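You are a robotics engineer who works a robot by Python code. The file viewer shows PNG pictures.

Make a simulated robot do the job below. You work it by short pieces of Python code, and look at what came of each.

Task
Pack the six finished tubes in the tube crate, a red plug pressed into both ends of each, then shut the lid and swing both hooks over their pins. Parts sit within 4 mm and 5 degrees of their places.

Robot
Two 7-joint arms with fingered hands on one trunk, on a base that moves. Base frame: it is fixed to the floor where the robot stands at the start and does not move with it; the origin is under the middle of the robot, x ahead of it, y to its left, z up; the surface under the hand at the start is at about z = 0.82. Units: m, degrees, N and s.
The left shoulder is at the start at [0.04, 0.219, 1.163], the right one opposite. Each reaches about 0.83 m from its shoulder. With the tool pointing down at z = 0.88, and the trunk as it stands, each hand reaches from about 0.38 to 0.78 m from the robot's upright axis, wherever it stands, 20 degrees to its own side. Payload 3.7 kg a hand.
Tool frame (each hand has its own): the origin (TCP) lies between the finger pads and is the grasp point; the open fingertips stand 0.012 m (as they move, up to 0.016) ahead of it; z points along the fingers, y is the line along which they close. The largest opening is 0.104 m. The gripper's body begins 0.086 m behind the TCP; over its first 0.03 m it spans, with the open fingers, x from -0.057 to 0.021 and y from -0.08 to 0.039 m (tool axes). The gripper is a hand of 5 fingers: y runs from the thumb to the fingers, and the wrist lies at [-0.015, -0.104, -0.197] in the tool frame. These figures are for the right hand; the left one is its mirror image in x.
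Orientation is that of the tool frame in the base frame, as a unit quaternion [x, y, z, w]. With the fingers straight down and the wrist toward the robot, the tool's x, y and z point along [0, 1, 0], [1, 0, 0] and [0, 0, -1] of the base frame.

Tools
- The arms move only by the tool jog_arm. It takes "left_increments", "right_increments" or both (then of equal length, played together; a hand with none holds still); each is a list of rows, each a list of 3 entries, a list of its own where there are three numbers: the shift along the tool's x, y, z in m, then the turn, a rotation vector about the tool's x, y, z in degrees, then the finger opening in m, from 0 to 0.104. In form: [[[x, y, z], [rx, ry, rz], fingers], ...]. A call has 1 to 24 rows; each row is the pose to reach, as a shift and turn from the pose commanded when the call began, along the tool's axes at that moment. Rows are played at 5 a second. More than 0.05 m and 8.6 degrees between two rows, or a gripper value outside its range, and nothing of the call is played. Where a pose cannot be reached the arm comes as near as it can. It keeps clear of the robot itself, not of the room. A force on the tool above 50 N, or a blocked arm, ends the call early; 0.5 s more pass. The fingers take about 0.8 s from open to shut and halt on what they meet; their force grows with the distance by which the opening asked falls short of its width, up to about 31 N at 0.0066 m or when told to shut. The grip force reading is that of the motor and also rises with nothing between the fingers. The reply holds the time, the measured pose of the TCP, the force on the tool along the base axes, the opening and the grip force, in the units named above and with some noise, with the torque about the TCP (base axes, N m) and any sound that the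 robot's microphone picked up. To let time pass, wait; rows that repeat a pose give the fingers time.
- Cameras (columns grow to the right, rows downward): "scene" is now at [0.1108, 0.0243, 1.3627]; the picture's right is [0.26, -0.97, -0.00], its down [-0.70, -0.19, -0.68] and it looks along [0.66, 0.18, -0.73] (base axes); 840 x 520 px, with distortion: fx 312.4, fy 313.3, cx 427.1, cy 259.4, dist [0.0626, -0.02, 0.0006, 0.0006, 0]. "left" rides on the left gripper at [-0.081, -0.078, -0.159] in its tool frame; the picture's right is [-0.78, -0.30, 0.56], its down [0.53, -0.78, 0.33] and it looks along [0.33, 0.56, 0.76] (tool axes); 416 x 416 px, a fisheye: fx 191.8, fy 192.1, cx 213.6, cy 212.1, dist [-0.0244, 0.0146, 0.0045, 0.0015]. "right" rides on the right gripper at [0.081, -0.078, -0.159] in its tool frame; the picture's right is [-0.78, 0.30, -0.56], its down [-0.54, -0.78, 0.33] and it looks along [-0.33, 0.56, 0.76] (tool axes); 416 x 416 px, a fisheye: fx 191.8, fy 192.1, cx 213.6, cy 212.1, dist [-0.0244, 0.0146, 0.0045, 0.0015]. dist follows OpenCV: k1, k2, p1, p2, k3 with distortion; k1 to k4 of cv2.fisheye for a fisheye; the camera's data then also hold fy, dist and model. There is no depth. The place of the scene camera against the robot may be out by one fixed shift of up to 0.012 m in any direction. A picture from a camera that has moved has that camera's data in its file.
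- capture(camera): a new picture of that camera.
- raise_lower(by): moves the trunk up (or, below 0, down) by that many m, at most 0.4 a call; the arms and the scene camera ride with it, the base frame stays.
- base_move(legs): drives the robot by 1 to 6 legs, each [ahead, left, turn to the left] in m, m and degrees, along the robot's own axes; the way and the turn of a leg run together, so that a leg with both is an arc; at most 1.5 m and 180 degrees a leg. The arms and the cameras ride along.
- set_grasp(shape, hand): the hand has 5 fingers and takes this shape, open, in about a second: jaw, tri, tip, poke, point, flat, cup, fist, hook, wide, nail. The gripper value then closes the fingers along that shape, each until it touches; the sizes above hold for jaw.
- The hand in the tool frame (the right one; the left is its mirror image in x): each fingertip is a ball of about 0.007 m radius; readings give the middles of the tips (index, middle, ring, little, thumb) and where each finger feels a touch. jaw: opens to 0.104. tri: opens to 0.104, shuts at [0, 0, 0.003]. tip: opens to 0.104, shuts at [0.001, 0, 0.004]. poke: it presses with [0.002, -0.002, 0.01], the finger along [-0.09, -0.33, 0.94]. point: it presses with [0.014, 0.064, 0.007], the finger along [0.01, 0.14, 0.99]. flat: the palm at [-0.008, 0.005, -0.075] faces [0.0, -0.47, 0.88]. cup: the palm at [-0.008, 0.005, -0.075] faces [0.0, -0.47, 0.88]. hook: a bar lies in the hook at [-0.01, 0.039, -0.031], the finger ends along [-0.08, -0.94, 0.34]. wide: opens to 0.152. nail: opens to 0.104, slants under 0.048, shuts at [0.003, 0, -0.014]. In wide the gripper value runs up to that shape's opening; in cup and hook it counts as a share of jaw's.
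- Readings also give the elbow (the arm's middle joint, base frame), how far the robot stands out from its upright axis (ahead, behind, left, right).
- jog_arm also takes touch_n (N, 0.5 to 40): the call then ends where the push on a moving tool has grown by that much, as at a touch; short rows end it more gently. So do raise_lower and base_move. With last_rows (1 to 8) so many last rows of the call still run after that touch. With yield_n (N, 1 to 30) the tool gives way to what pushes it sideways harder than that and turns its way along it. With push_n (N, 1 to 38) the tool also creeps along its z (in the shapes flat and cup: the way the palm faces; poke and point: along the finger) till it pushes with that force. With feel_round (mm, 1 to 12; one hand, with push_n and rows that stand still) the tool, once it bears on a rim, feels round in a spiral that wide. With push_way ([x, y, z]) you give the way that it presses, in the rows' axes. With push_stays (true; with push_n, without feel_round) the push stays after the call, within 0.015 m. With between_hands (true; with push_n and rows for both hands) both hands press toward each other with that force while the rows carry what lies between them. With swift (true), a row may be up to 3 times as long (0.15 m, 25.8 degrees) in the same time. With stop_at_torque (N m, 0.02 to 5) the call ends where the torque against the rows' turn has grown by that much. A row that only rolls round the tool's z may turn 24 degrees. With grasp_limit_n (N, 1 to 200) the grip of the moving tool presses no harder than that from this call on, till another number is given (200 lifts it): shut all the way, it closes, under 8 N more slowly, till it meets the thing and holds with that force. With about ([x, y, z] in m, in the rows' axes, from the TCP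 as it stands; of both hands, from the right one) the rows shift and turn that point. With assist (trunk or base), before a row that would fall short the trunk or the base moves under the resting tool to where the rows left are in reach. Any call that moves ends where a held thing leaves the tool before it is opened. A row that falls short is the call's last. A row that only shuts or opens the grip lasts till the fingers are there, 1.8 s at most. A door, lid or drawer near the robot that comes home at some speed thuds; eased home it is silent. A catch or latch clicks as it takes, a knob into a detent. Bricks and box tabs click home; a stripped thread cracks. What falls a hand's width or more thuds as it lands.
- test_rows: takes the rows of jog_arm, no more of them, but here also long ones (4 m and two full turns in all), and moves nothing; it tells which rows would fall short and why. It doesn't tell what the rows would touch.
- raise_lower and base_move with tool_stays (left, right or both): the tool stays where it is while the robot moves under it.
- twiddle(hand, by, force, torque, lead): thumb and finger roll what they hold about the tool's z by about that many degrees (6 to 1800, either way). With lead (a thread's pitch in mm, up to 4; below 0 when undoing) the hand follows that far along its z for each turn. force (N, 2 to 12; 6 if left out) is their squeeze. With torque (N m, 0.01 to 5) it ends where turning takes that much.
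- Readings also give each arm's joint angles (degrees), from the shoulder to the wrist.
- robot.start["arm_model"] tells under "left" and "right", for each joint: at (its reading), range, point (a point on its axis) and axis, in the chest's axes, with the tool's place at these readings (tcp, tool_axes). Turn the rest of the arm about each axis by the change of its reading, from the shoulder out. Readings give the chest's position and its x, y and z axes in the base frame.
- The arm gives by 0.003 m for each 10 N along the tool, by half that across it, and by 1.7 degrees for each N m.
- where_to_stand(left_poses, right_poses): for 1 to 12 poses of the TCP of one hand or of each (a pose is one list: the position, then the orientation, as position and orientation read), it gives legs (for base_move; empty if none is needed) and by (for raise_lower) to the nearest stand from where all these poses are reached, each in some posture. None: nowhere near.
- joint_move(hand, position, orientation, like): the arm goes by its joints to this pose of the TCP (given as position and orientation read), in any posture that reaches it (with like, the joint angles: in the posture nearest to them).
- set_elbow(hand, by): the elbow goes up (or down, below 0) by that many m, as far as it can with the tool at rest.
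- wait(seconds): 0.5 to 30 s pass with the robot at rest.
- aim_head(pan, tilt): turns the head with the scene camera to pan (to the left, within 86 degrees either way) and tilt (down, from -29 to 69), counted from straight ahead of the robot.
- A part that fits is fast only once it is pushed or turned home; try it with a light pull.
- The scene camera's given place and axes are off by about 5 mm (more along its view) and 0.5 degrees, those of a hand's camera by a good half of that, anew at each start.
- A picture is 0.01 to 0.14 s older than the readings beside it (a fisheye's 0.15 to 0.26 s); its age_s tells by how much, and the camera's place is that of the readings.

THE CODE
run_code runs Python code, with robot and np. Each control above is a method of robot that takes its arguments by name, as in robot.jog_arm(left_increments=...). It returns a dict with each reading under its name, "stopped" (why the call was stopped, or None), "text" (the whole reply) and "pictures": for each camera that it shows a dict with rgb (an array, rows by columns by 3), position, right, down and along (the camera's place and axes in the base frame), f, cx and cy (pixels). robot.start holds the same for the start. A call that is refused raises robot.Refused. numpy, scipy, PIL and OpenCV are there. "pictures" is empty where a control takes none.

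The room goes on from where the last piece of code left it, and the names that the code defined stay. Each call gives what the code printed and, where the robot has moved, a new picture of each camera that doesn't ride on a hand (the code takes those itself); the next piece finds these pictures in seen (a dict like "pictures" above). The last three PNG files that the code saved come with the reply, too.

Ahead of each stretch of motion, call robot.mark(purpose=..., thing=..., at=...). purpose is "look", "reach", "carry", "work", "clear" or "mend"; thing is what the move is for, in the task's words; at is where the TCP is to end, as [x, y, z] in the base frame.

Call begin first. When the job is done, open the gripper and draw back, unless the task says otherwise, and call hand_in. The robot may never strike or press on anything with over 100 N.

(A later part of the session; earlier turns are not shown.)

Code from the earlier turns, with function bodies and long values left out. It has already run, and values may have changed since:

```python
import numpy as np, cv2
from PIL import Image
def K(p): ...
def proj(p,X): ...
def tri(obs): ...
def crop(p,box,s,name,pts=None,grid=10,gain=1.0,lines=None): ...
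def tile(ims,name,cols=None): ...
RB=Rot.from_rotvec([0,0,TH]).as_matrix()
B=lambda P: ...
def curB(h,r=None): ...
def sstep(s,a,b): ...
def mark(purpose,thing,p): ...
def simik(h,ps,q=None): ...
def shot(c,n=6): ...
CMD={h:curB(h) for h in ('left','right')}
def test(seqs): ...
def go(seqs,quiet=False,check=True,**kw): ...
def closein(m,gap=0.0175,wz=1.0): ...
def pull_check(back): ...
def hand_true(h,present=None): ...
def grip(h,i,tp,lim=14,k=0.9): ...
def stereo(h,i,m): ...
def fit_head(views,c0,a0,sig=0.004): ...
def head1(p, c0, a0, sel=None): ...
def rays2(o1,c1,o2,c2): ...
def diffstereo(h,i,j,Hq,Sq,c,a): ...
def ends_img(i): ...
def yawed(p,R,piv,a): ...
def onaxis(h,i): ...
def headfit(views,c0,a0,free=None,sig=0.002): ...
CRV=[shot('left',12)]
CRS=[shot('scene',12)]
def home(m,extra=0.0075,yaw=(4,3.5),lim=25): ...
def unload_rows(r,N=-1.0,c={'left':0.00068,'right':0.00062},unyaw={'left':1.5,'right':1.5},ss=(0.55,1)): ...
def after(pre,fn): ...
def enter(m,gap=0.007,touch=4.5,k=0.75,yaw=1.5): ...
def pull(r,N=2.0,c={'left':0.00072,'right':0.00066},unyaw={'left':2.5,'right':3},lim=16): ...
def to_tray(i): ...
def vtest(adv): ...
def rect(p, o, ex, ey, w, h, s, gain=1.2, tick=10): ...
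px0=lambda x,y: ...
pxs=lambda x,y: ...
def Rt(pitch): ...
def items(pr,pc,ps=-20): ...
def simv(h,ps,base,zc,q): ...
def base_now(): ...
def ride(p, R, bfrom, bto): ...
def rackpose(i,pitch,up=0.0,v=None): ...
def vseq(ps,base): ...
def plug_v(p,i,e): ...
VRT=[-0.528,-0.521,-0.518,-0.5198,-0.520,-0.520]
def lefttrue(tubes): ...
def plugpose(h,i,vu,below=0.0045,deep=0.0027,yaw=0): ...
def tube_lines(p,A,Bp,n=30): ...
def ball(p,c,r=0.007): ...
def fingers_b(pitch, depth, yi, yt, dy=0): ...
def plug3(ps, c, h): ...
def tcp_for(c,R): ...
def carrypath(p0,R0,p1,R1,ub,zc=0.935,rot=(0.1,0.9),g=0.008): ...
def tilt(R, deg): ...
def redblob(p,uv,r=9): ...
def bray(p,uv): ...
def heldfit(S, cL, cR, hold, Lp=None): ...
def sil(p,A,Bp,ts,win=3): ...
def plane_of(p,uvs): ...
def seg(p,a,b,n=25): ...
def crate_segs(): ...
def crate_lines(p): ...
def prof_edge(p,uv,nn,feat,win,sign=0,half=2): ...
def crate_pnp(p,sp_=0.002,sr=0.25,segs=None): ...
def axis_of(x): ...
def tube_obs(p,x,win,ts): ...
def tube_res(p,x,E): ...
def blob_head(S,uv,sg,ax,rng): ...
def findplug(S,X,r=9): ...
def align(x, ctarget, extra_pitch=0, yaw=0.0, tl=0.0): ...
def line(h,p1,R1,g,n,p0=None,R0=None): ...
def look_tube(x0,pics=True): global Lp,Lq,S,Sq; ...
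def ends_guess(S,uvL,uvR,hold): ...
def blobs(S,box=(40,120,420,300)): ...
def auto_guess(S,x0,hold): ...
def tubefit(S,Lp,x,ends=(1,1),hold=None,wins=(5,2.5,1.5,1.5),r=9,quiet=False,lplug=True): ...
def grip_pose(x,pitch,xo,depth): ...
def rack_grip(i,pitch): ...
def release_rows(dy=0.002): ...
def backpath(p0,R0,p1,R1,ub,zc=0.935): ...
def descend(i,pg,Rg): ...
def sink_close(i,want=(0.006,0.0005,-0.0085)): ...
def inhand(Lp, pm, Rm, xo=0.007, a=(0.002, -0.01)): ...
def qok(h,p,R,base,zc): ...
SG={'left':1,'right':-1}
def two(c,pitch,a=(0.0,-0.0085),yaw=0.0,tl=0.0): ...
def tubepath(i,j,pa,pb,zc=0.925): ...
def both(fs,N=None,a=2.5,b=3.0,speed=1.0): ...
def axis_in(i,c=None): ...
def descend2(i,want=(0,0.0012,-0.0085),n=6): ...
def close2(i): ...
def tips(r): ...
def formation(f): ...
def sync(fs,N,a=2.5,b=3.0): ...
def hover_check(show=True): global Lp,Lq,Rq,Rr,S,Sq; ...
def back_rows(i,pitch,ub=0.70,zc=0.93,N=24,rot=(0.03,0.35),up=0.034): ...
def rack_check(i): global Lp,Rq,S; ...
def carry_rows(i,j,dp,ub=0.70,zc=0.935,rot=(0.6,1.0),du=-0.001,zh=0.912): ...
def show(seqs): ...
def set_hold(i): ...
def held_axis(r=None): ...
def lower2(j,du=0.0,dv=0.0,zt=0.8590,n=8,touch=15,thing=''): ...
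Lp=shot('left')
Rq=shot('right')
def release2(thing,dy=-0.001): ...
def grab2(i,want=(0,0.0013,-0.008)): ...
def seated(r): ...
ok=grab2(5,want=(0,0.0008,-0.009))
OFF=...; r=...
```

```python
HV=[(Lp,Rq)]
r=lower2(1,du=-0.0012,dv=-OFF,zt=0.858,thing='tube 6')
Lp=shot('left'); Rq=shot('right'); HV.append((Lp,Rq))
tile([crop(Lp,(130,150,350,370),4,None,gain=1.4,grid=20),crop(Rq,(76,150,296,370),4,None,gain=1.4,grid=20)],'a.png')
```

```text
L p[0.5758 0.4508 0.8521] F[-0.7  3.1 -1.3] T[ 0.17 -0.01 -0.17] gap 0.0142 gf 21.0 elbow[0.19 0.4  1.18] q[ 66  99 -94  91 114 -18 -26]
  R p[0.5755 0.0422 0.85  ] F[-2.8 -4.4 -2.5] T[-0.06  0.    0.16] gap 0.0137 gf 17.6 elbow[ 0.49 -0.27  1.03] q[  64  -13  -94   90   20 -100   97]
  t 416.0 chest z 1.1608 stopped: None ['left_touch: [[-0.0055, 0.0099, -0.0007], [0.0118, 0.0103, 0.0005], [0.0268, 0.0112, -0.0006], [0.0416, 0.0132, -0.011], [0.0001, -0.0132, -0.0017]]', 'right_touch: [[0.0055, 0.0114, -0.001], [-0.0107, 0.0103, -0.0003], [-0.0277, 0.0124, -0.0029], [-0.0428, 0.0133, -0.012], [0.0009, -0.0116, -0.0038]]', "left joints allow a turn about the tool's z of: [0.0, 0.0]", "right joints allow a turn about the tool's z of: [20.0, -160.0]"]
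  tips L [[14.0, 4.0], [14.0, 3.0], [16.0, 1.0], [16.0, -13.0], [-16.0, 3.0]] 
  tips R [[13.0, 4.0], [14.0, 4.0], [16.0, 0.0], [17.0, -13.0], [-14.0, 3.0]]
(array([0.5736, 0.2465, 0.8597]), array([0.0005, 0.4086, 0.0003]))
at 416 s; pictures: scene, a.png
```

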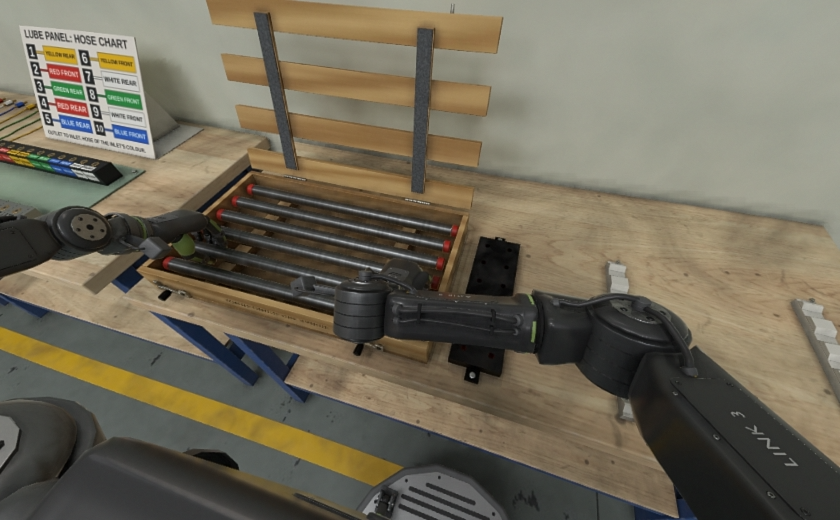

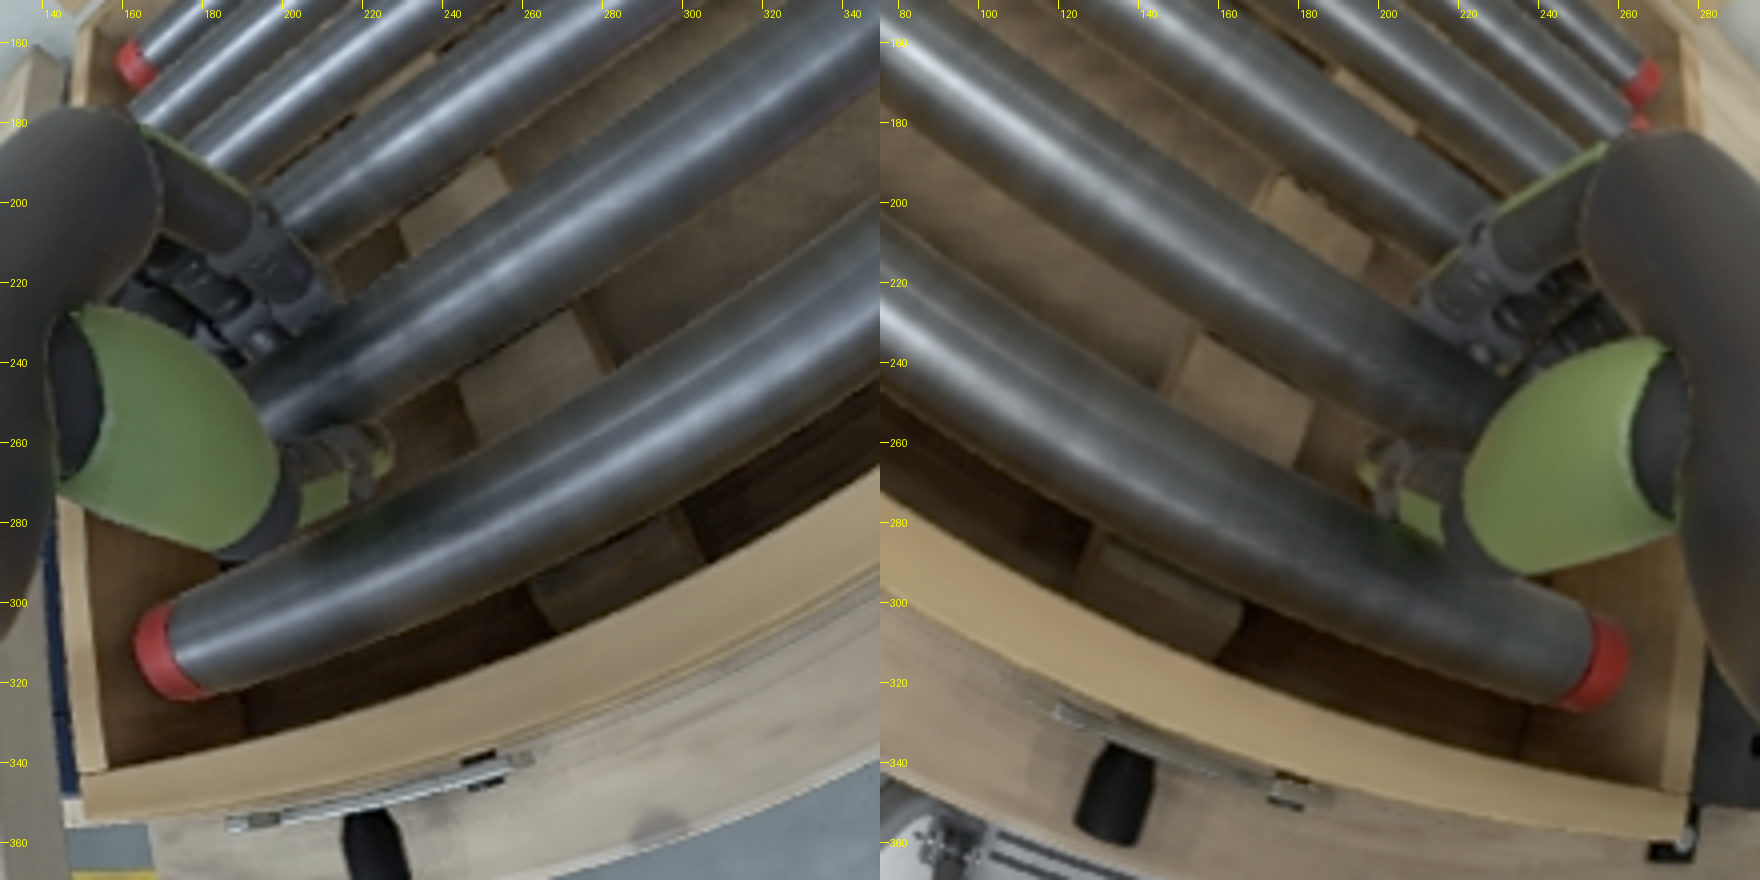

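```python
seqs={h:[(CMD[h][0]+CMD[h][1]@np.array([0,y,z]),CMD[h][1],g) for y,z,g in ((0,-0.002,0.018),(0,-0.007,0.023),(0,-0.015,0.027))] for h in SG}
mark('clear','tube 6',seqs['left'][-1][0]); r=go(seqs); tips(r)
S=shot('scene',10); Lp=shot('left',10); Rq=shot('right',10)
crop(S,(190,0,520,220),6,'s.png',gain=1.2,grid=20)
tile([crop(Lp,(0,20,230,260),4,None,gain=1.3,grid=20),crop(Rq,(186,20,416,260),4,None,gain=1.3,grid=20)],'a.png')
```

```text
L p[0.5736 0.4468 0.8626] F[ 0.1 -0.8 -0.4] T[-0.01 -0.04 -0.03] gap 0.0278 gf 0.1 elbow[0.18 0.4  1.18] q[ 65 100 -92  92 110 -19 -22]
  R p[0.5749 0.0386 0.8605] F[-1.   0.8  3.6] T[-0.02 -0.11  0.  ] gap 0.0271 gf 0.1 elbow[ 0.49 -0.27  1.03] q[  65  -12  -92   92   21 -101   97]
  t 417.9 chest z 1.1608 stopped: None ['right_touch: [-, [-0.0114, 0.0413, 0.0006], -, -, [-0.0005, -0.0373, -0.0126]]', "left joints allow a turn about the tool's z of: [0.0, 0.0]", "right joints allow a turn about the tool's z of: [20.0, -170.0]"]
  tips L [[21.0, 4.0], [21.0, 4.0], [21.0, 0.0], [23.0, -12.0], [-22.0, 3.0]] 
  tips R [[22.0, 4.0], [21.0, 3.0], [21.0, 0.0], [22.0, -12.0], [-21.0, 4.0]]
at 418 s; pictures: scene, s.png, a.png
```

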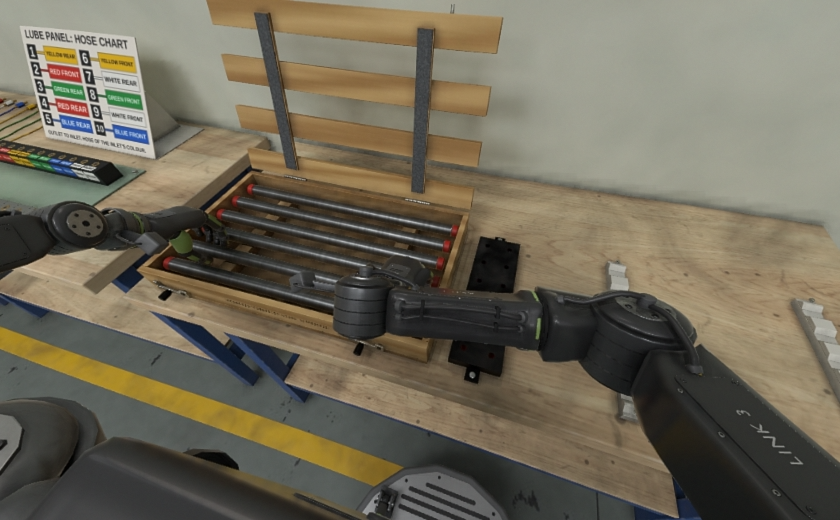

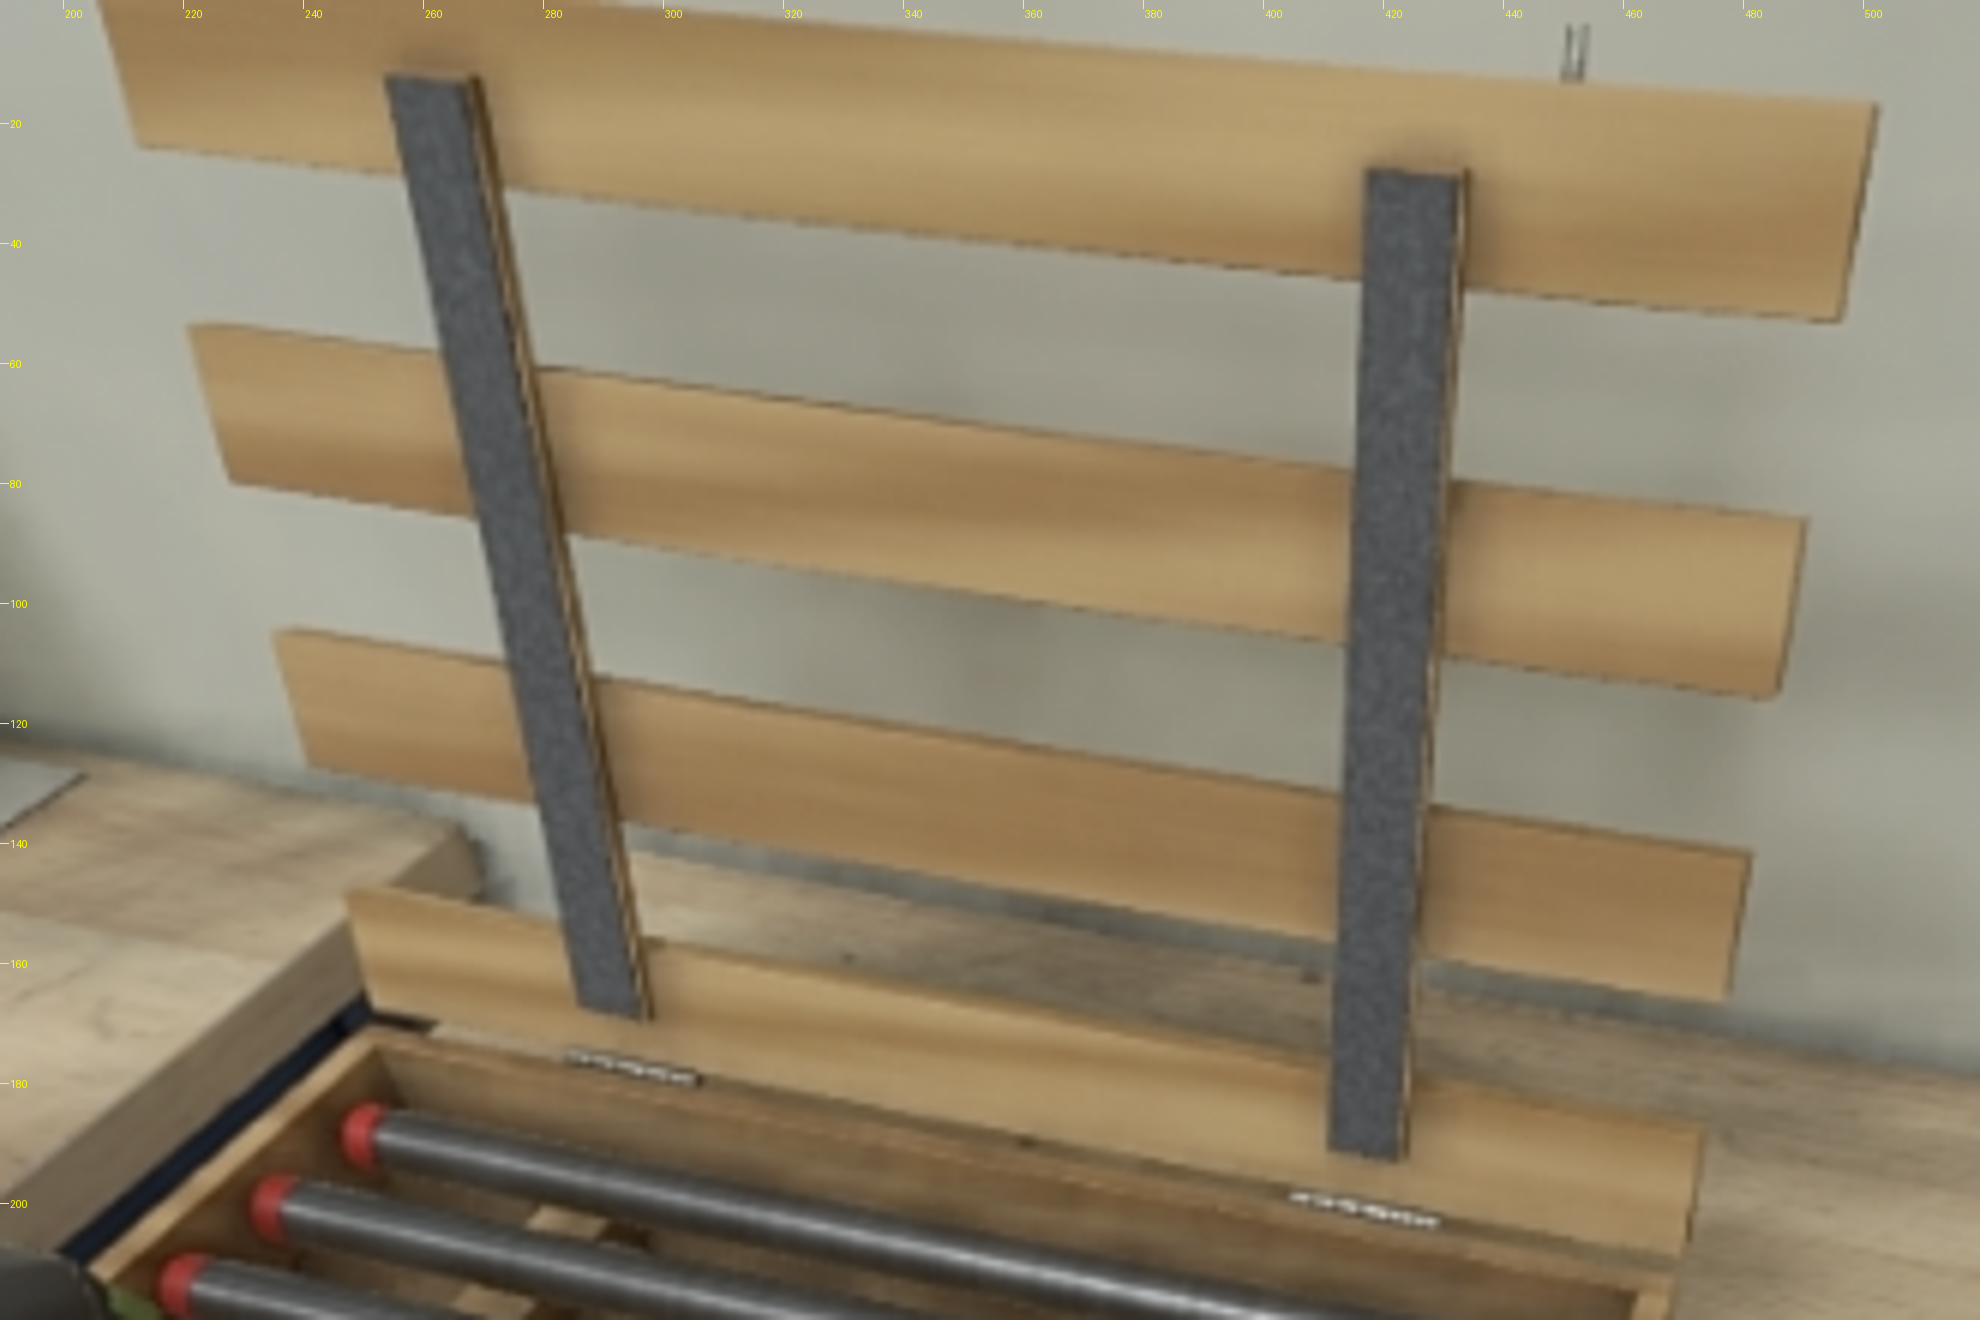

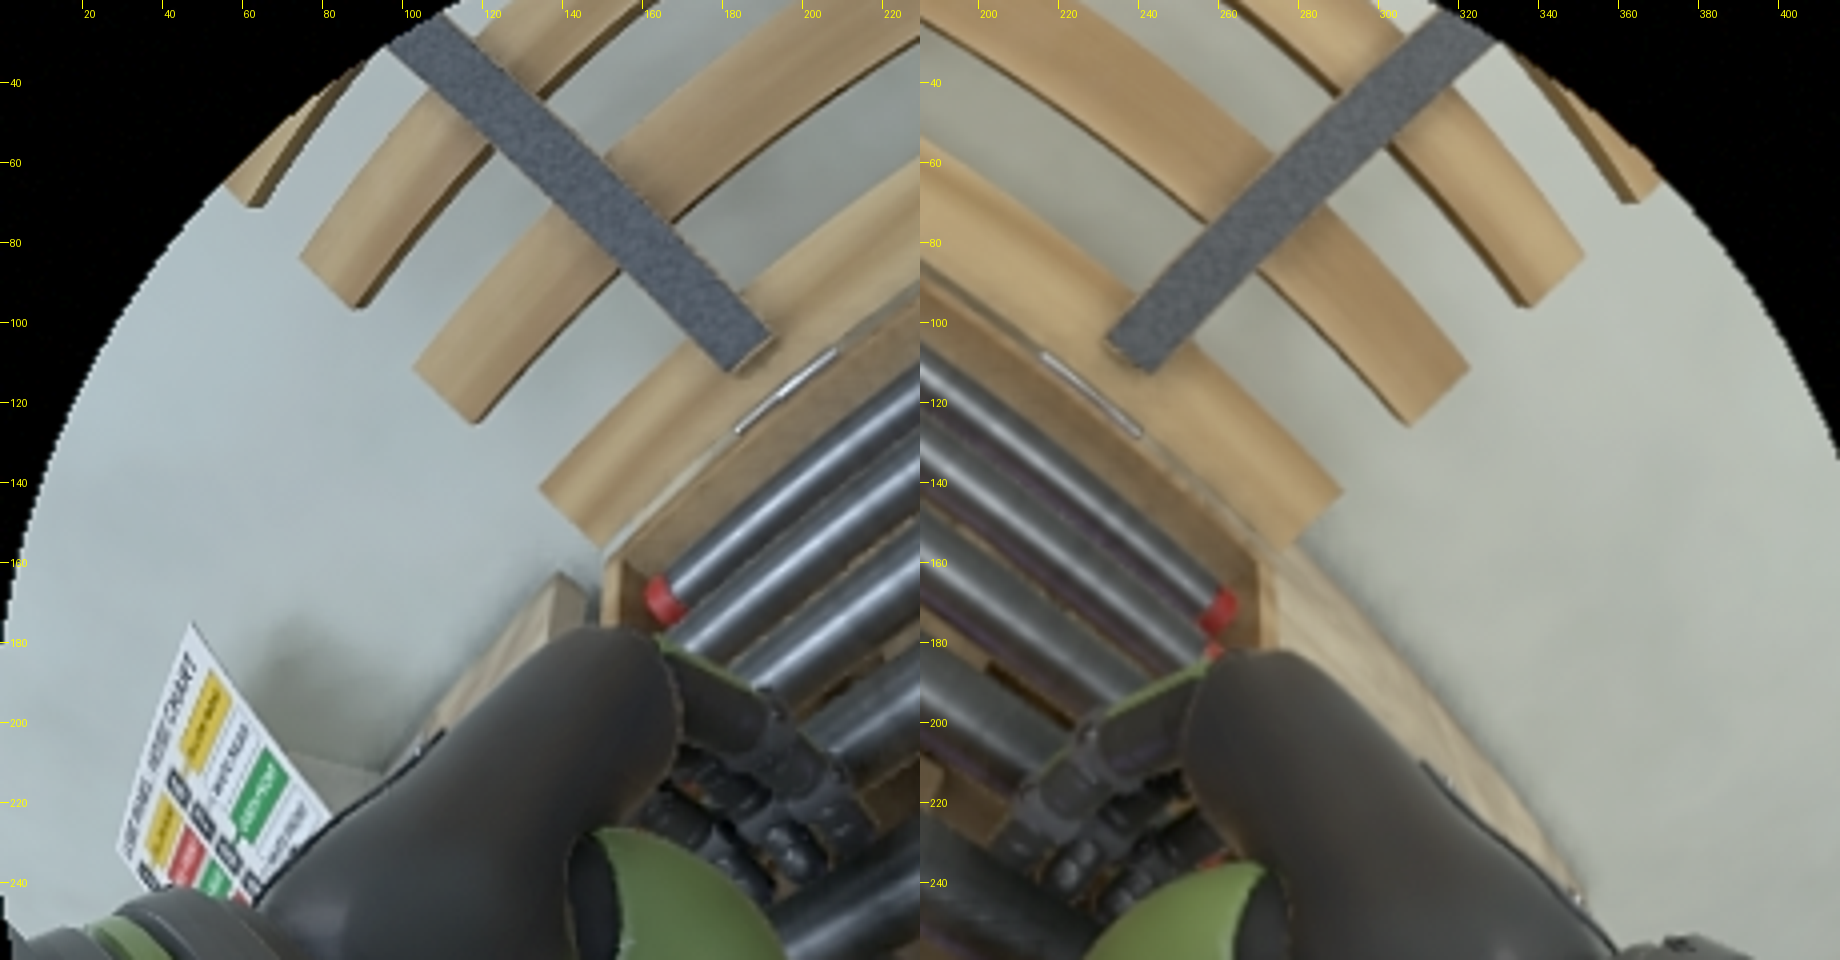

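```python
Sq,y,n=crate_pnp(S)
sr={'1t':(502.2,16.8),'1b':(496.0,53),'2t':(490.3,85.9),'2b':(485.8,116),'3t':(481.2,141.8),'3b':(477.3,166.2),'4t':(473.0,187.8),'4b':(470.6,208.7)}
rr={'4t':(291.5,142.3),'3t':(323.3,111.3),'3b':(307.8,126),'2t':(352,83),'2b':(338.5,95.8),'1b':(365.5,69.8)}
sl={'1b':(212,24),'2t':(220.7,53.7),'2b':(227.7,80),'3t':(234.8,104.8),'3b':(240.7,127.2),'4t':(247,148.5)}
ll={'4t':(134,141.5),'3t':(102.5,111),'3b':(117.5,125.3),'2t':(74.2,83.6),'2b':(87.6,96.3),'1b':(61.2,70.7)}
PL=[]
for k in rr:
    X,e=tri([(Sq,sr[k]),(Rq,rr[k])]); Y,e2=tri([(Sq,sl[k]),(Lp,ll[k])]); X=X@RB; Y=Y@RB; PL+=[X,Y]
    print(k,X.round(4),e[0],Y.round(4),e2[0])
PL=np.array(PL); a,b=np.polyfit(PL[:,2],PL[:,0],1); print('angle',90+np.degrees(np.arctan(a)),'u at 0.8865',a*0.8865+b)
def onlid(p,uv,off=0):
    o,d=bray(p,uv); t=(a*o[2]+b+off-o[0])/(d[0]-a*d[2]); return o+d*t
for k,uv in sr.items():
    X=onlid(Sq,uv); print(k,X.round(4),round(np.hypot(X[0]-0.817,X[2]-0.8865),4))
print('pin',onlid(Sq,(452.3,3.5),0.005).round(4),onlid(Sq,(451.7,13),0.005).round(4))
print('battens',[onlid(Sq,uv,-0.01).round(4) for uv in [(417,28),(432,28.5),(254,12),(267.5,12.5),(411,191),(423,193)]])
```

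```text
4t [ 0.8425 -0.0399  0.9317] [0.2 0.4] [0.8382 0.5298 0.932 ] [0.1 0.1]
3t [ 0.868  -0.0405  1.0253] [-0.1 -0.1] [0.8627 0.5294 1.0261] [0. 0.]
3b [ 0.8555 -0.0404  0.9786] [-0.2 -0.3] [0.8484 0.5282 0.981 ] [0.1 0.1]
2t [ 0.8914 -0.0398  1.119 ] [-0.4 -0.4] [0.8873 0.5294 1.1191] [-0.2 -0.1]
2b [ 0.878  -0.0399  1.073 ] [-0.8 -1. ] [0.8736 0.5283 1.0738] [-0. -0.]
1b [ 0.9024 -0.0397  1.1663] [-0.8 -0.8] [0.899  0.5291 1.1664] [0.1 0. ]
angle 104.51075462588237 u at 0.8865 0.8284308423349971
1t [ 0.9125 -0.0416  1.2111] 0.3384
1b [ 0.9007 -0.0413  1.1657] 0.2915
2t [ 0.8887 -0.0409  1.1194] 0.2437
2b [ 0.8765 -0.0418  1.0721] 0.1949
3t [ 0.8648 -0.0411  1.0269] 0.1483
3b [ 0.8526 -0.0413  0.9799] 0.1
4t [ 0.8407 -0.0396  0.9339] 0.053
4b [ 0.8283 -0.0417  0.886 ] 0.0113
pin [0.9203 0.0427 1.2223] [0.9174 0.0424 1.2108]
battens [array([0.8976, 0.0971, 1.1924]), array([0.8978, 0.0706, 1.1933]), array([0.8978, 0.4179, 1.1932]), array([0.8981, 0.3886, 1.1944]), array([0.8242, 0.0983, 0.9086]), array([0.8243, 0.0696, 0.9091])]
at 418 s; pictures: none, as the robot has not moved
```

```python
HG=np.array([0.8225,0.882]); TH0=104.5; TS=0.010
def lidpt(th,s,t):
    # point of the lid: s from the front edge toward the hinge, t above the inner face; (u,z)
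    d=np.array([0.481+s,0.8845+t])-HG; a=np.radians(-th); return HG+np.array([[np.cos(a),-np.sin(a)],[np.sin(a),np.cos(a)]])@d
print(lidpt(TH0,0,0),lidpt(TH0,0.336,0),lidpt(TH0,0.048,0))
def hand2d(g):
    f=g*500+7
    F=[((f,4),(f+9,-11),7,8.5),((f+9,-11),(f+19,-35),8.5,9.5),((f,4),(f+12.5,-5),7,8),((f+1,0),(f+11,-13),7,8),((f+2,-12),(f+9,-26),6.5,7.5)]
    T=[((-f,3),(-f-7,-17),7,9.5),((-f-7,-17),(-f-17,-42),9.5,11)]
    pts=lambda L:np.array([[a[0]+(b[0]-a[0])*t,a[1]+(b[1]-a[1])*t,r0+(r1-r0)*t] for a,b,r0,r1 in L for t in np.linspace(0,1,7)])
    return pts(F),pts(T)
def cage(phi,g,dep):
    # free range of the slat's middle plane (along the outward normal, from the TCP) with its edge dep mm behind the TCP
    a=np.radians(phi); e=np.array([-np.sin(a),np.cos(a)]); n=np.array([np.cos(a),np.sin(a)]); out=[]
    for P,sg in zip(hand2d(g),(1,-1)):
        s=P[:,:2]@e+dep; t=P[:,:2]@n; ds=np.maximum(np.maximum(-s,s-48),0); k=ds<P[:,2]
        lim=t[k]-sg*(np.sqrt(P[k,2]**2-ds[k]**2)+5)
        if not k.any(): out+=[np.nan,np.nan]; continue
        j=np.argmin(lim*sg); out+=[lim[j],s[k][j]]
    return np.round(out,1)
for phi in (40,25,10,0,-15,-30):
    print(phi,[(g,dep,cage(phi,g,dep).tolist()) for g,dep in ((0.04,26),(0.026,22),(0.02,18))])
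```

```text
[0.9104 1.212 ] [0.8263 0.8867] [0.8984 1.1655]
40 [(0.04, 26, [3.3, -1.8, -6.8, 45.7]), (0.026, 22, [-2.2, -1.3, -1.4, 37.2]), (0.02, 18, [-3.7, -3.4, 0.9, 31.2])]
25 [(0.04, 26, [9.6, 0.3, -11.2, 40.1]), (0.026, 22, [3.3, -0.8, -4.9, 33.2]), (0.02, 18, [0.7, -0.9, -2.1, 27.9])]
10 [(0.04, 26, [15.0, 9.1, -14.1, 33.6]), (0.026, 22, [8.1, 6.4, -7.2, 28.4]), (0.02, 18, [5.1, 2.9, -4.2, 23.9])]
0 [(0.04, 26, [15.0, 30.0, -15.0, 29.0]), (0.026, 22, [8.0, 26.0, -8.0, 25.0]), (0.02, 18, [5.0, 22.0, -5.0, 21.0])]
-15 [(0.04, 26, [13.0, 36.9, -13.9, 0.8]), (0.026, 22, [6.3, 31.0, -7.3, -1.4]), (0.02, 18, [3.4, 26.3, -4.5, -1.1])]
-30 [(0.04, 26, [9.4, 43.0, -7.8, -2.3]), (0.026, 22, [3.3, 35.5, -1.9, -2.8]), (0.02, 18, [0.7, 30.0, -0.1, -1.8])]
at 418 s; pictures: none, as the robot has not moved
```

```python
ims=[]
for p in (HV[0][0],HV[1][0],Lp):
    uv=proj(p,B([0.47,0.47,0.85]))[0]; ims.append(crop(p,(uv[0]-45,uv[1]-22,uv[0]+45,uv[1]+28),7,None,gain=1.4))
for p in (HV[0][1],HV[1][1],Rq):
    uv=proj(p,B([0.47,0.07,0.85]))[0]; ims.append(crop(p,(uv[0]-45,uv[1]-22,uv[0]+45,uv[1]+28),7,None,gain=1.4))
W=Image.new('RGB',(1890,700))
for k,im in enumerate(ims): W.paste(im,((k%3)*630,(k//3)*350))
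W.save('a.png')
print(type(CRS),len(CRS),type(CRV))
S2=shot('scene',16)
tile([crop(S2,(143,275,198,310),17,None,gain=1.3),crop(S2,(338,325,393,360),17,None,gain=1.3)],'b.png')
```

```text
<class 'list'> 3 <class 'list'>
at 418 s; pictures: a.png, b.png
```

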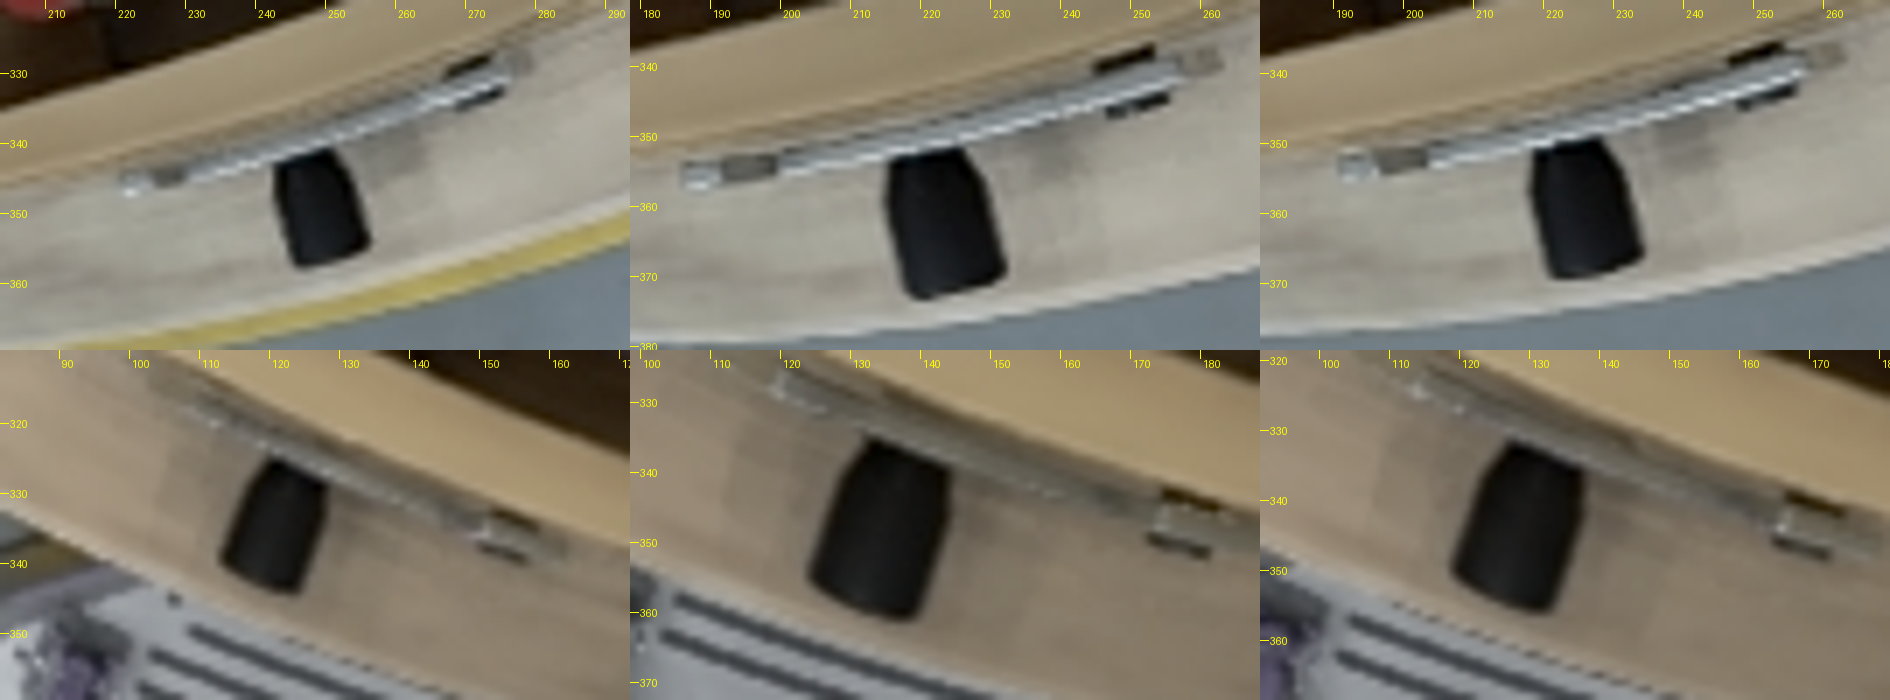

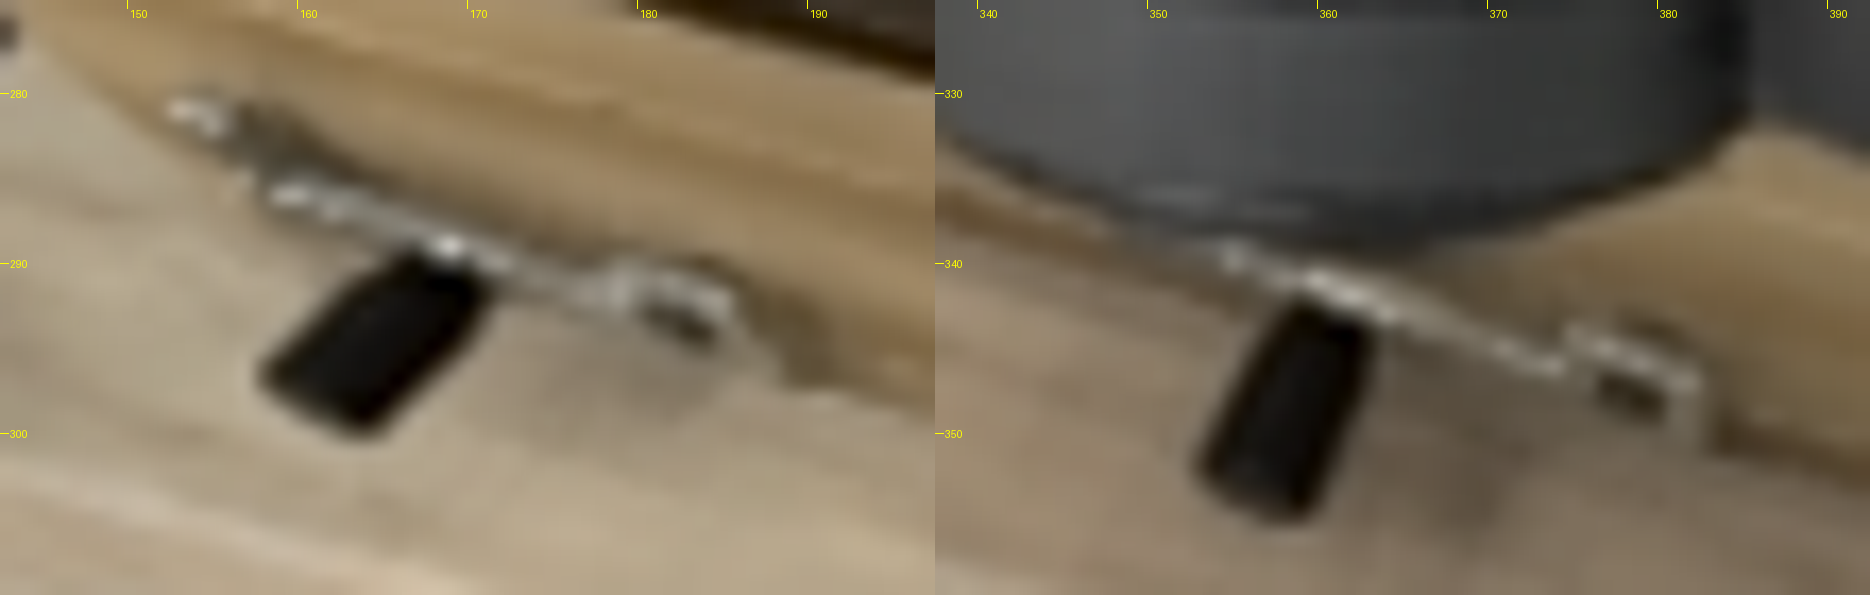

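```python
VL=0.24; GL=0.04
def lidpitch(th): return -27-33*sstep(75-th,0,71)
def lidpose(th,dep=26,t=None,v=VL,pitch=None):
    pitch=lidpitch(th) if pitch is None else pitch; phi=(th-90)-pitch
    c=cage(phi,GL,dep); t=(c[0]+c[2])/2 if t is None else t
    X=lidpt(th,dep/1000,TS/2-t/1000); return np.array([X[0],v,X[1]]),Rt(pitch),phi,c
for th in (104.5,95,85,70,50,30,15,4): 
    p,R,phi,c=lidpose(th); print(th,p.round(4),round(phi,1),c,'thumb',(p+R@[0,-0.027,0.003]).round(4))
pg,Rg,_,_=lidpose(TH0); eL=np.array([np.cos(np.radians(180-TH0)),0,np.sin(np.radians(180-TH0))])
P1=pg+eL*0.04
rows=[(np.array([0.6,0.4,1.0]),Rt(-12),GL),(np.array([0.75,0.28,1.24]),Rt(-22),GL),(P1,Rg,GL),(pg,Rg,GL)]+[(*lidpose(th)[:2],GL) for th in np.linspace(100,4,14)]
print(test({'left':rows})); print(simik('left',rows).round(2))
```

```text
104.5 [0.9105 0.24   1.1851] 41.5 [ 2.7 -2.2 -6.2 46.1] thumb [0.8878 0.2399 1.1702]
95 [0.8588 0.24   1.1955] 32.0 [ 6.7 -2.1 -9.3 42.9] thumb [0.8361 0.2399 1.1806]
85 [0.803 0.24  1.197] 22.0 [ 10.9   4.  -11.9  38.9] thumb [0.7803 0.2399 1.1821]
70 [0.7212 0.24   1.1809] 7.5 [ 15.3  26.5 -14.4  32.5] thumb [0.6986 0.2399 1.1658]
50 [0.6256 0.24   1.1286] -3.6 [ 14.7  31.7 -15.1  27.3] thumb [0.6056 0.2399 1.1102]
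30 [0.5533 0.24   1.0468] -10.0 [ 13.9  34.6 -15.1  24.2] thumb [0.5382 0.2399 1.0242]
15 [0.5197 0.24   0.9711] -17.1 [ 12.6  37.8 -13.   -0.3] thumb [0.5079 0.24   0.9466]
4 [0.5083 0.24   0.911 ] -26.0 [10.5 41.4 -9.5 -0.7] thumb [0.4974 0.24   0.8861]
left hand would fall short: row 14, 15, 16, 17, 18 (row 14: joint 4 at its end (1 is at the shoulder); short by 0.03 m and 4.0 degrees; another posture of the arm reaches the last pose; with assist the robot looks for a place from which the rows are in reach)
[[  66.86  104.38  -70.31  104.09   93.14  -37.07    1.93    0.      0.16    0.4     1.19]
 [  89.32   60.68  -42.98   85.69   64.76  -80.2    16.05    0.      0.38    0.36    1.17]
 [  95.72   33.49  -48.28   43.55   54.53  -59.18    2.45    0.      0.49    0.25    1.2 ]
 [  88.63   38.69  -48.28   54.55   53.7   -58.13    8.12    0.      0.47    0.27    1.17]
 [  87.09   43.05  -47.92   63.33   53.72  -61.34   12.21    0.      0.46    0.29    1.16]
 [  84.73   49.81  -46.95   75.97   54.62  -65.58   17.84    0.      0.43    0.32    1.15]
 [  82.29   56.52  -45.77   87.23   56.33  -68.42   22.82    0.      0.4     0.34    1.15]
 [  79.48   63.52  -44.49   97.52   58.55  -69.64   27.49    0.      0.37    0.36    1.15]
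 [  75.77   71.32  -43.14  107.27   60.74  -68.37   32.26    0.      0.33    0.38    1.15]
 [  70.01   81.29  -42.05  117.29   61.22  -61.98   38.53    0.      0.28    0.4     1.15]
 [  63.32   94.01  -43.61  127.13   56.91  -49.73   48.52    0.      0.22    0.4     1.18]
 [  61.47  106.12  -52.9   135.95   40.49  -36.75   65.82    0.      0.16    0.4     1.21]
 [  70.24  112.94  -72.51  141.     15.41  -28.59   83.33    4.4     0.12    0.39    1.2 ]
 [  91.13  118.69 -102.55  141.    -12.56  -19.96   96.07   13.03    0.08    0.38    1.15]
 [ 112.74  130.56 -129.26  141.    -34.75  -13.81   99.47   11.05    0.04    0.34    1.07]
 [ 121.81  144.   -141.72  141.    -50.5    -8.44  100.24    1.02    0.01    0.28    1.02]
 [ 116.79  144.   -144.    136.12 -111.56  -11.48  159.71   11.48    0.      0.28    1.03]
 [ 115.03  144.   -144.    132.21 -135.63  -11.75  169.     31.35   -0.      0.28    1.04]]
at 418 s; pictures: scene
```

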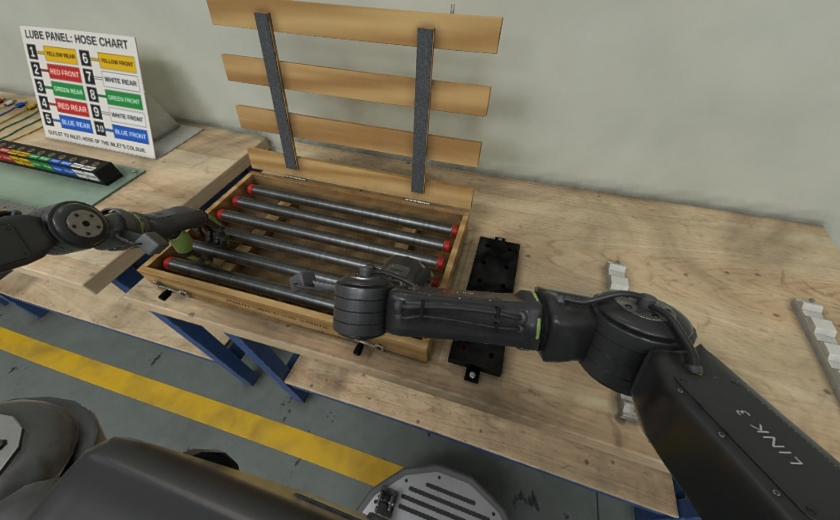

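```python
for v,p0,p1 in ((0.31,-30,-60),(0.34,-32,-60),(0.34,-32,-50),(0.365,-35,-55)):
    lidpitch=lambda th:p0+(p1-p0)*sstep(75-th,0,71)
    pg,Rg,_,_=lidpose(TH0,v=v); P1=pg+eL*0.04
    rows=[(np.array([0.6,0.42,1.0]),Rt(-15),GL),(np.array([0.75,v+0.02,1.24]),Rt(-26),GL),(P1,Rg,GL),(pg,Rg,GL)]+[(*lidpose(th,v=v)[:2],GL) for th in np.linspace(100,4,16)]
    rows.append((rows[-1][0]+[-0.03,0,-0.012],rows[-1][1],GL))
    print(v,p0,p1,test({'left':rows})); q=simik('left',rows); print(q[[2,8,11,13,15,17,19,20]].round(2))
```

```text
0.31 -30 -60 every row is in reach
[[  97.45   35.52  -45.36   32.59   61.25  -53.72  -12.13    0.      0.48    0.26    1.21]
 [  72.78   73.65  -40.15   95.55   66.72  -59.72   18.96    0.      0.32    0.39    1.14]
 [  58.71  104.83  -47.61  119.32   65.07  -30.3    39.17    0.      0.17    0.4     1.21]
 [  79.54  116.51  -80.38  130.76   29.51  -16.69   65.71    0.      0.1     0.38    1.19]
 [ 109.02  130.01 -115.98  134.23    2.5    -7.98   71.02    0.      0.04    0.34    1.09]
 [ 120.58  144.   -134.14  128.97   24.18    7.78   31.49    0.02    0.01    0.29    1.02]
 [ 120.03  144.   -144.    119.43   28.24   21.63   21.49    7.61    0.01    0.28    1.02]
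 [ 113.07  144.   -144.    118.87   32.05   28.24   18.06    9.5    -0.01    0.28    1.05]]
0.34 -32 -60 every row is in reach
[[  99.05   35.45  -43.64   25.4    65.09  -50.81  -20.76    0.      0.48    0.26    1.22]
 [  69.96   76.13  -38.41   92.27   70.42  -54.81   13.8     0.      0.31    0.39    1.14]
 [  56.69  107.67  -49.38  115.11   71.16  -22.71   32.31    0.      0.16    0.39    1.22]
 [  82.17  117.48  -83.45  125.56   38.94  -10.92   54.46    0.      0.09    0.38    1.18]
 [ 108.66  130.08 -114.43  128.55   19.89   -2.07   54.52    0.      0.04    0.34    1.09]
 [ 119.98  142.16 -131.35  123.61   13.8    11.71   44.8     0.      0.01    0.29    1.03]
 [ 122.67  143.91 -144.    113.83   24.85   25.43   25.55    0.      0.02    0.28    1.01]
 [ 116.06  144.   -144.    113.19   28.7    31.72   22.34    2.05   -0.      0.28    1.04]]
0.34 -32 -50 every row is in reach
[[  99.05   35.45  -43.64   25.4    65.09  -50.81  -20.76    0.      0.48    0.26    1.22]
 [  69.96   76.12  -38.41   92.27   70.42  -54.81   13.79    0.      0.31    0.39    1.14]
 [  56.84  106.64  -47.81  114.25   74.98  -26.1    28.62    0.      0.16    0.4     1.21]
 [  71.15  117.47  -73.21  124.66   51.21  -12.03   47.05    0.      0.1     0.38    1.21]
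 [  95.49  126.15 -103.4   129.17   31.26   -5.65   50.89    0.      0.05    0.36    1.14]
 [ 109.45  135.72 -124.15  126.74   21.87    3.75   44.36    0.      0.02    0.32    1.08]
 [ 117.47  140.82 -138.37  119.12   19.41   13.06   35.45    0.      0.01    0.3     1.04]
 [ 112.82  143.68 -138.46  118.65   21.     18.8    32.61    0.     -0.01    0.29    1.05]]
0.365 -35 -55 every row is in reach
[[  99.98   35.63  -41.53   19.65   69.33  -47.51  -29.15    0.      0.48    0.26    1.22]
 [  66.15   78.64  -36.55   89.91   74.07  -48.68    9.48    0.      0.29    0.4     1.14]
 [  53.98  109.62  -50.18  111.26   79.82  -16.45   23.34    0.      0.15    0.39    1.22]
 [  77.    117.92  -80.34  120.71   55.42   -5.98   39.13    0.      0.09    0.38    1.19]
 [  98.89  127.06 -107.47  123.97   42.72    1.87   36.76    0.      0.04    0.35    1.13]
 [ 108.05  134.13 -125.65  120.47   39.04   14.08   27.5     0.      0.02    0.33    1.08]
 [ 113.57  134.99 -140.63  112.12   39.88   25.87   18.4     0.      0.03    0.32    1.06]
 [ 108.34  136.38 -141.38  111.46   40.53   32.21   17.14    0.      0.01    0.32    1.08]]
at 418 s; pictures: scene
```

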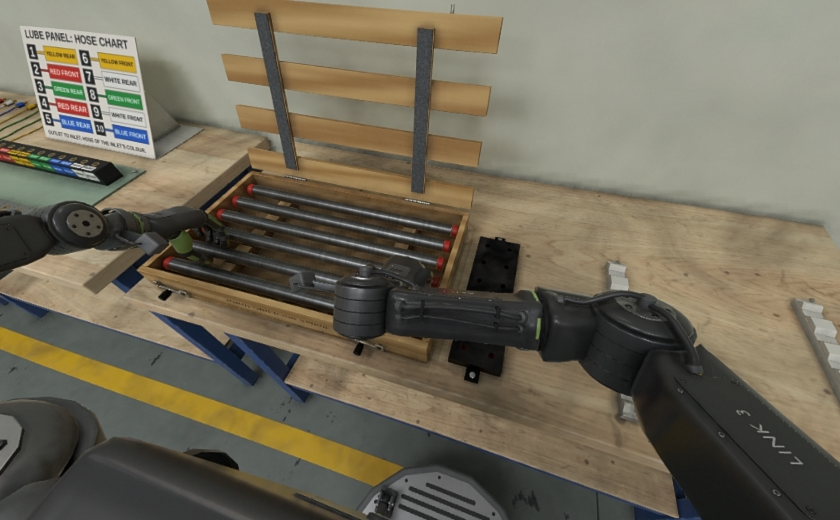

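```python
lidpitch=lambda th:-23-37*sstep(74-th,0,70)
def lid_range(p,R,g=GL):
    # lid angles that are free for this hand pose, with overlaps
    pitch=-np.degrees(np.arctan2(R[0,2],-R[2,2])); out=[]
    for th in np.arange(0,105,0.1):
        o=lidpt(th,0,TS/2); e=(lidpt(th,0.1,TS/2)-o)*10; n=(lidpt(th,0,TS/2+0.1)-o)*10; d=np.array([p[0],p[2]])-o
        dep=d@e*1000; t=-d@n*1000
        if abs(t)>40: continue
        c=cage((th-90)-pitch,g,dep)
        if (np.isnan(c[0]) or t<=c[0]) and (np.isnan(c[2]) or t>=c[2]): out.append((round(th,1),round(dep,1),c[1],c[3]))
    return (out[0],out[-1]) if out else None
pg,Rg,phi,c=lidpose(TH0); P1=pg+eL*0.04; print(pg,phi,c)
for u in (0.895,0.87,0.84,0.81,0.78,0.745): print(u,np.array(lid_range(np.array([u,VL,1.1905]),Rg)).tolist())
SD=(0.02,-0.136,-0.7); bn=base_now()
rows=[(np.array([0.6,0.4,1.0]),Rt(-12),GL),(np.array([0.75,0.28,1.24]),Rt(-20),GL),(P1,Rg,GL),(pg,Rg,GL),(np.array([0.895,VL,1.1905]),Rg,GL)]+[(*ride(*lidpose(th)[:2],SD,bn),GL) for th in np.linspace(72,4,14)]
print(test({'left':rows})); print(simik('left',rows).round(2))
```

```text
[0.9104 0.24   1.1852] 37.5 [ 4.3 -1.2 -7.6 44.8]
0.895 [[100.3, 25.0, -0.9, 42.3], [102.8, 24.6, -2.1, 42.8]]
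0.87 [[95.5, 29.9, 0.3, 45.4], [98.5, 29.4, -1.2, 46.0]]
0.84 [[89.7, 33.1, 10.8, 46.3], [93.4, 32.5, 1.0, 47.2]]
0.81 [[83.9, 33.4, 13.5, 44.1], [88.3, 32.8, 11.1, 45.4]]
0.78 [[78.3, 30.8, 13.3, 39.0], [83.1, 30.1, 10.6, 40.5]]
0.745 [[72.0, 24.2, 25.8, 29.5], [77.2, 23.5, 6.6, 31.2]]
every row is in reach
[[ 66.86 104.38 -70.31 104.09  93.14 -37.07   1.93   0.     0.16   0.4    1.19]
 [ 90.55  59.27 -43.19  83.67  64.75 -82.59  15.06   0.     0.39   0.35   1.18]
 [ 99.49  29.79 -48.76  34.93  55.4  -61.8   -1.67   0.     0.49   0.23   1.22]
 [ 91.71  35.92 -48.8   48.54  54.84 -61.6    4.96   0.     0.48   0.26   1.18]
 [ 90.76  38.88 -48.73  54.72  54.92 -63.97   7.85   0.     0.47   0.27   1.18]
 [ 88.58  41.86 -48.72  60.98  54.89 -64.9   11.02   0.     0.46   0.29   1.17]
 [ 84.35  47.93 -48.08  72.49  54.93 -65.6   16.53   0.     0.44   0.31   1.15]
 [ 79.51  54.12 -47.18  83.19  54.46 -64.11  22.05   0.     0.41   0.33   1.14]
 [ 73.85  60.47 -46.11  93.05  52.92 -60.51  27.96   0.     0.38   0.35   1.13]
 [ 67.22  67.   -45.03 101.95  49.51 -54.95  34.92   0.     0.35   0.37   1.12]
 [ 59.47  73.57 -44.06 109.7   42.86 -47.9   44.12   0.     0.31   0.39   1.12]
 [ 50.4   79.81 -43.12 116.05  30.77 -40.63  57.55   0.     0.28   0.4    1.13]
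 [ 40.29  85.13 -42.34 120.73  11.27 -35.62  77.03   0.     0.25   0.4    1.14]
 [ 31.86  88.77 -43.86 123.56 -12.55 -35.6   99.34   0.     0.24   0.4    1.15]
 [ 26.51  89.98 -47.89 124.48 -32.76 -39.95 116.32   0.     0.24   0.4    1.15]
 [ 22.31  88.97 -51.84 123.61 -47.28 -45.65 126.58   0.     0.24   0.4    1.14]
 [ 18.56  86.47 -54.7  121.27 -57.65 -50.73 132.61   0.     0.24   0.4    1.13]
 [ 15.4   83.16 -56.49 117.88 -65.14 -54.35 136.37   0.     0.24   0.4    1.11]
 [ 12.99  79.56 -57.49 113.92 -70.41 -56.26 138.87   0.     0.24   0.4    1.09]]
at 418 s; pictures: scene
```

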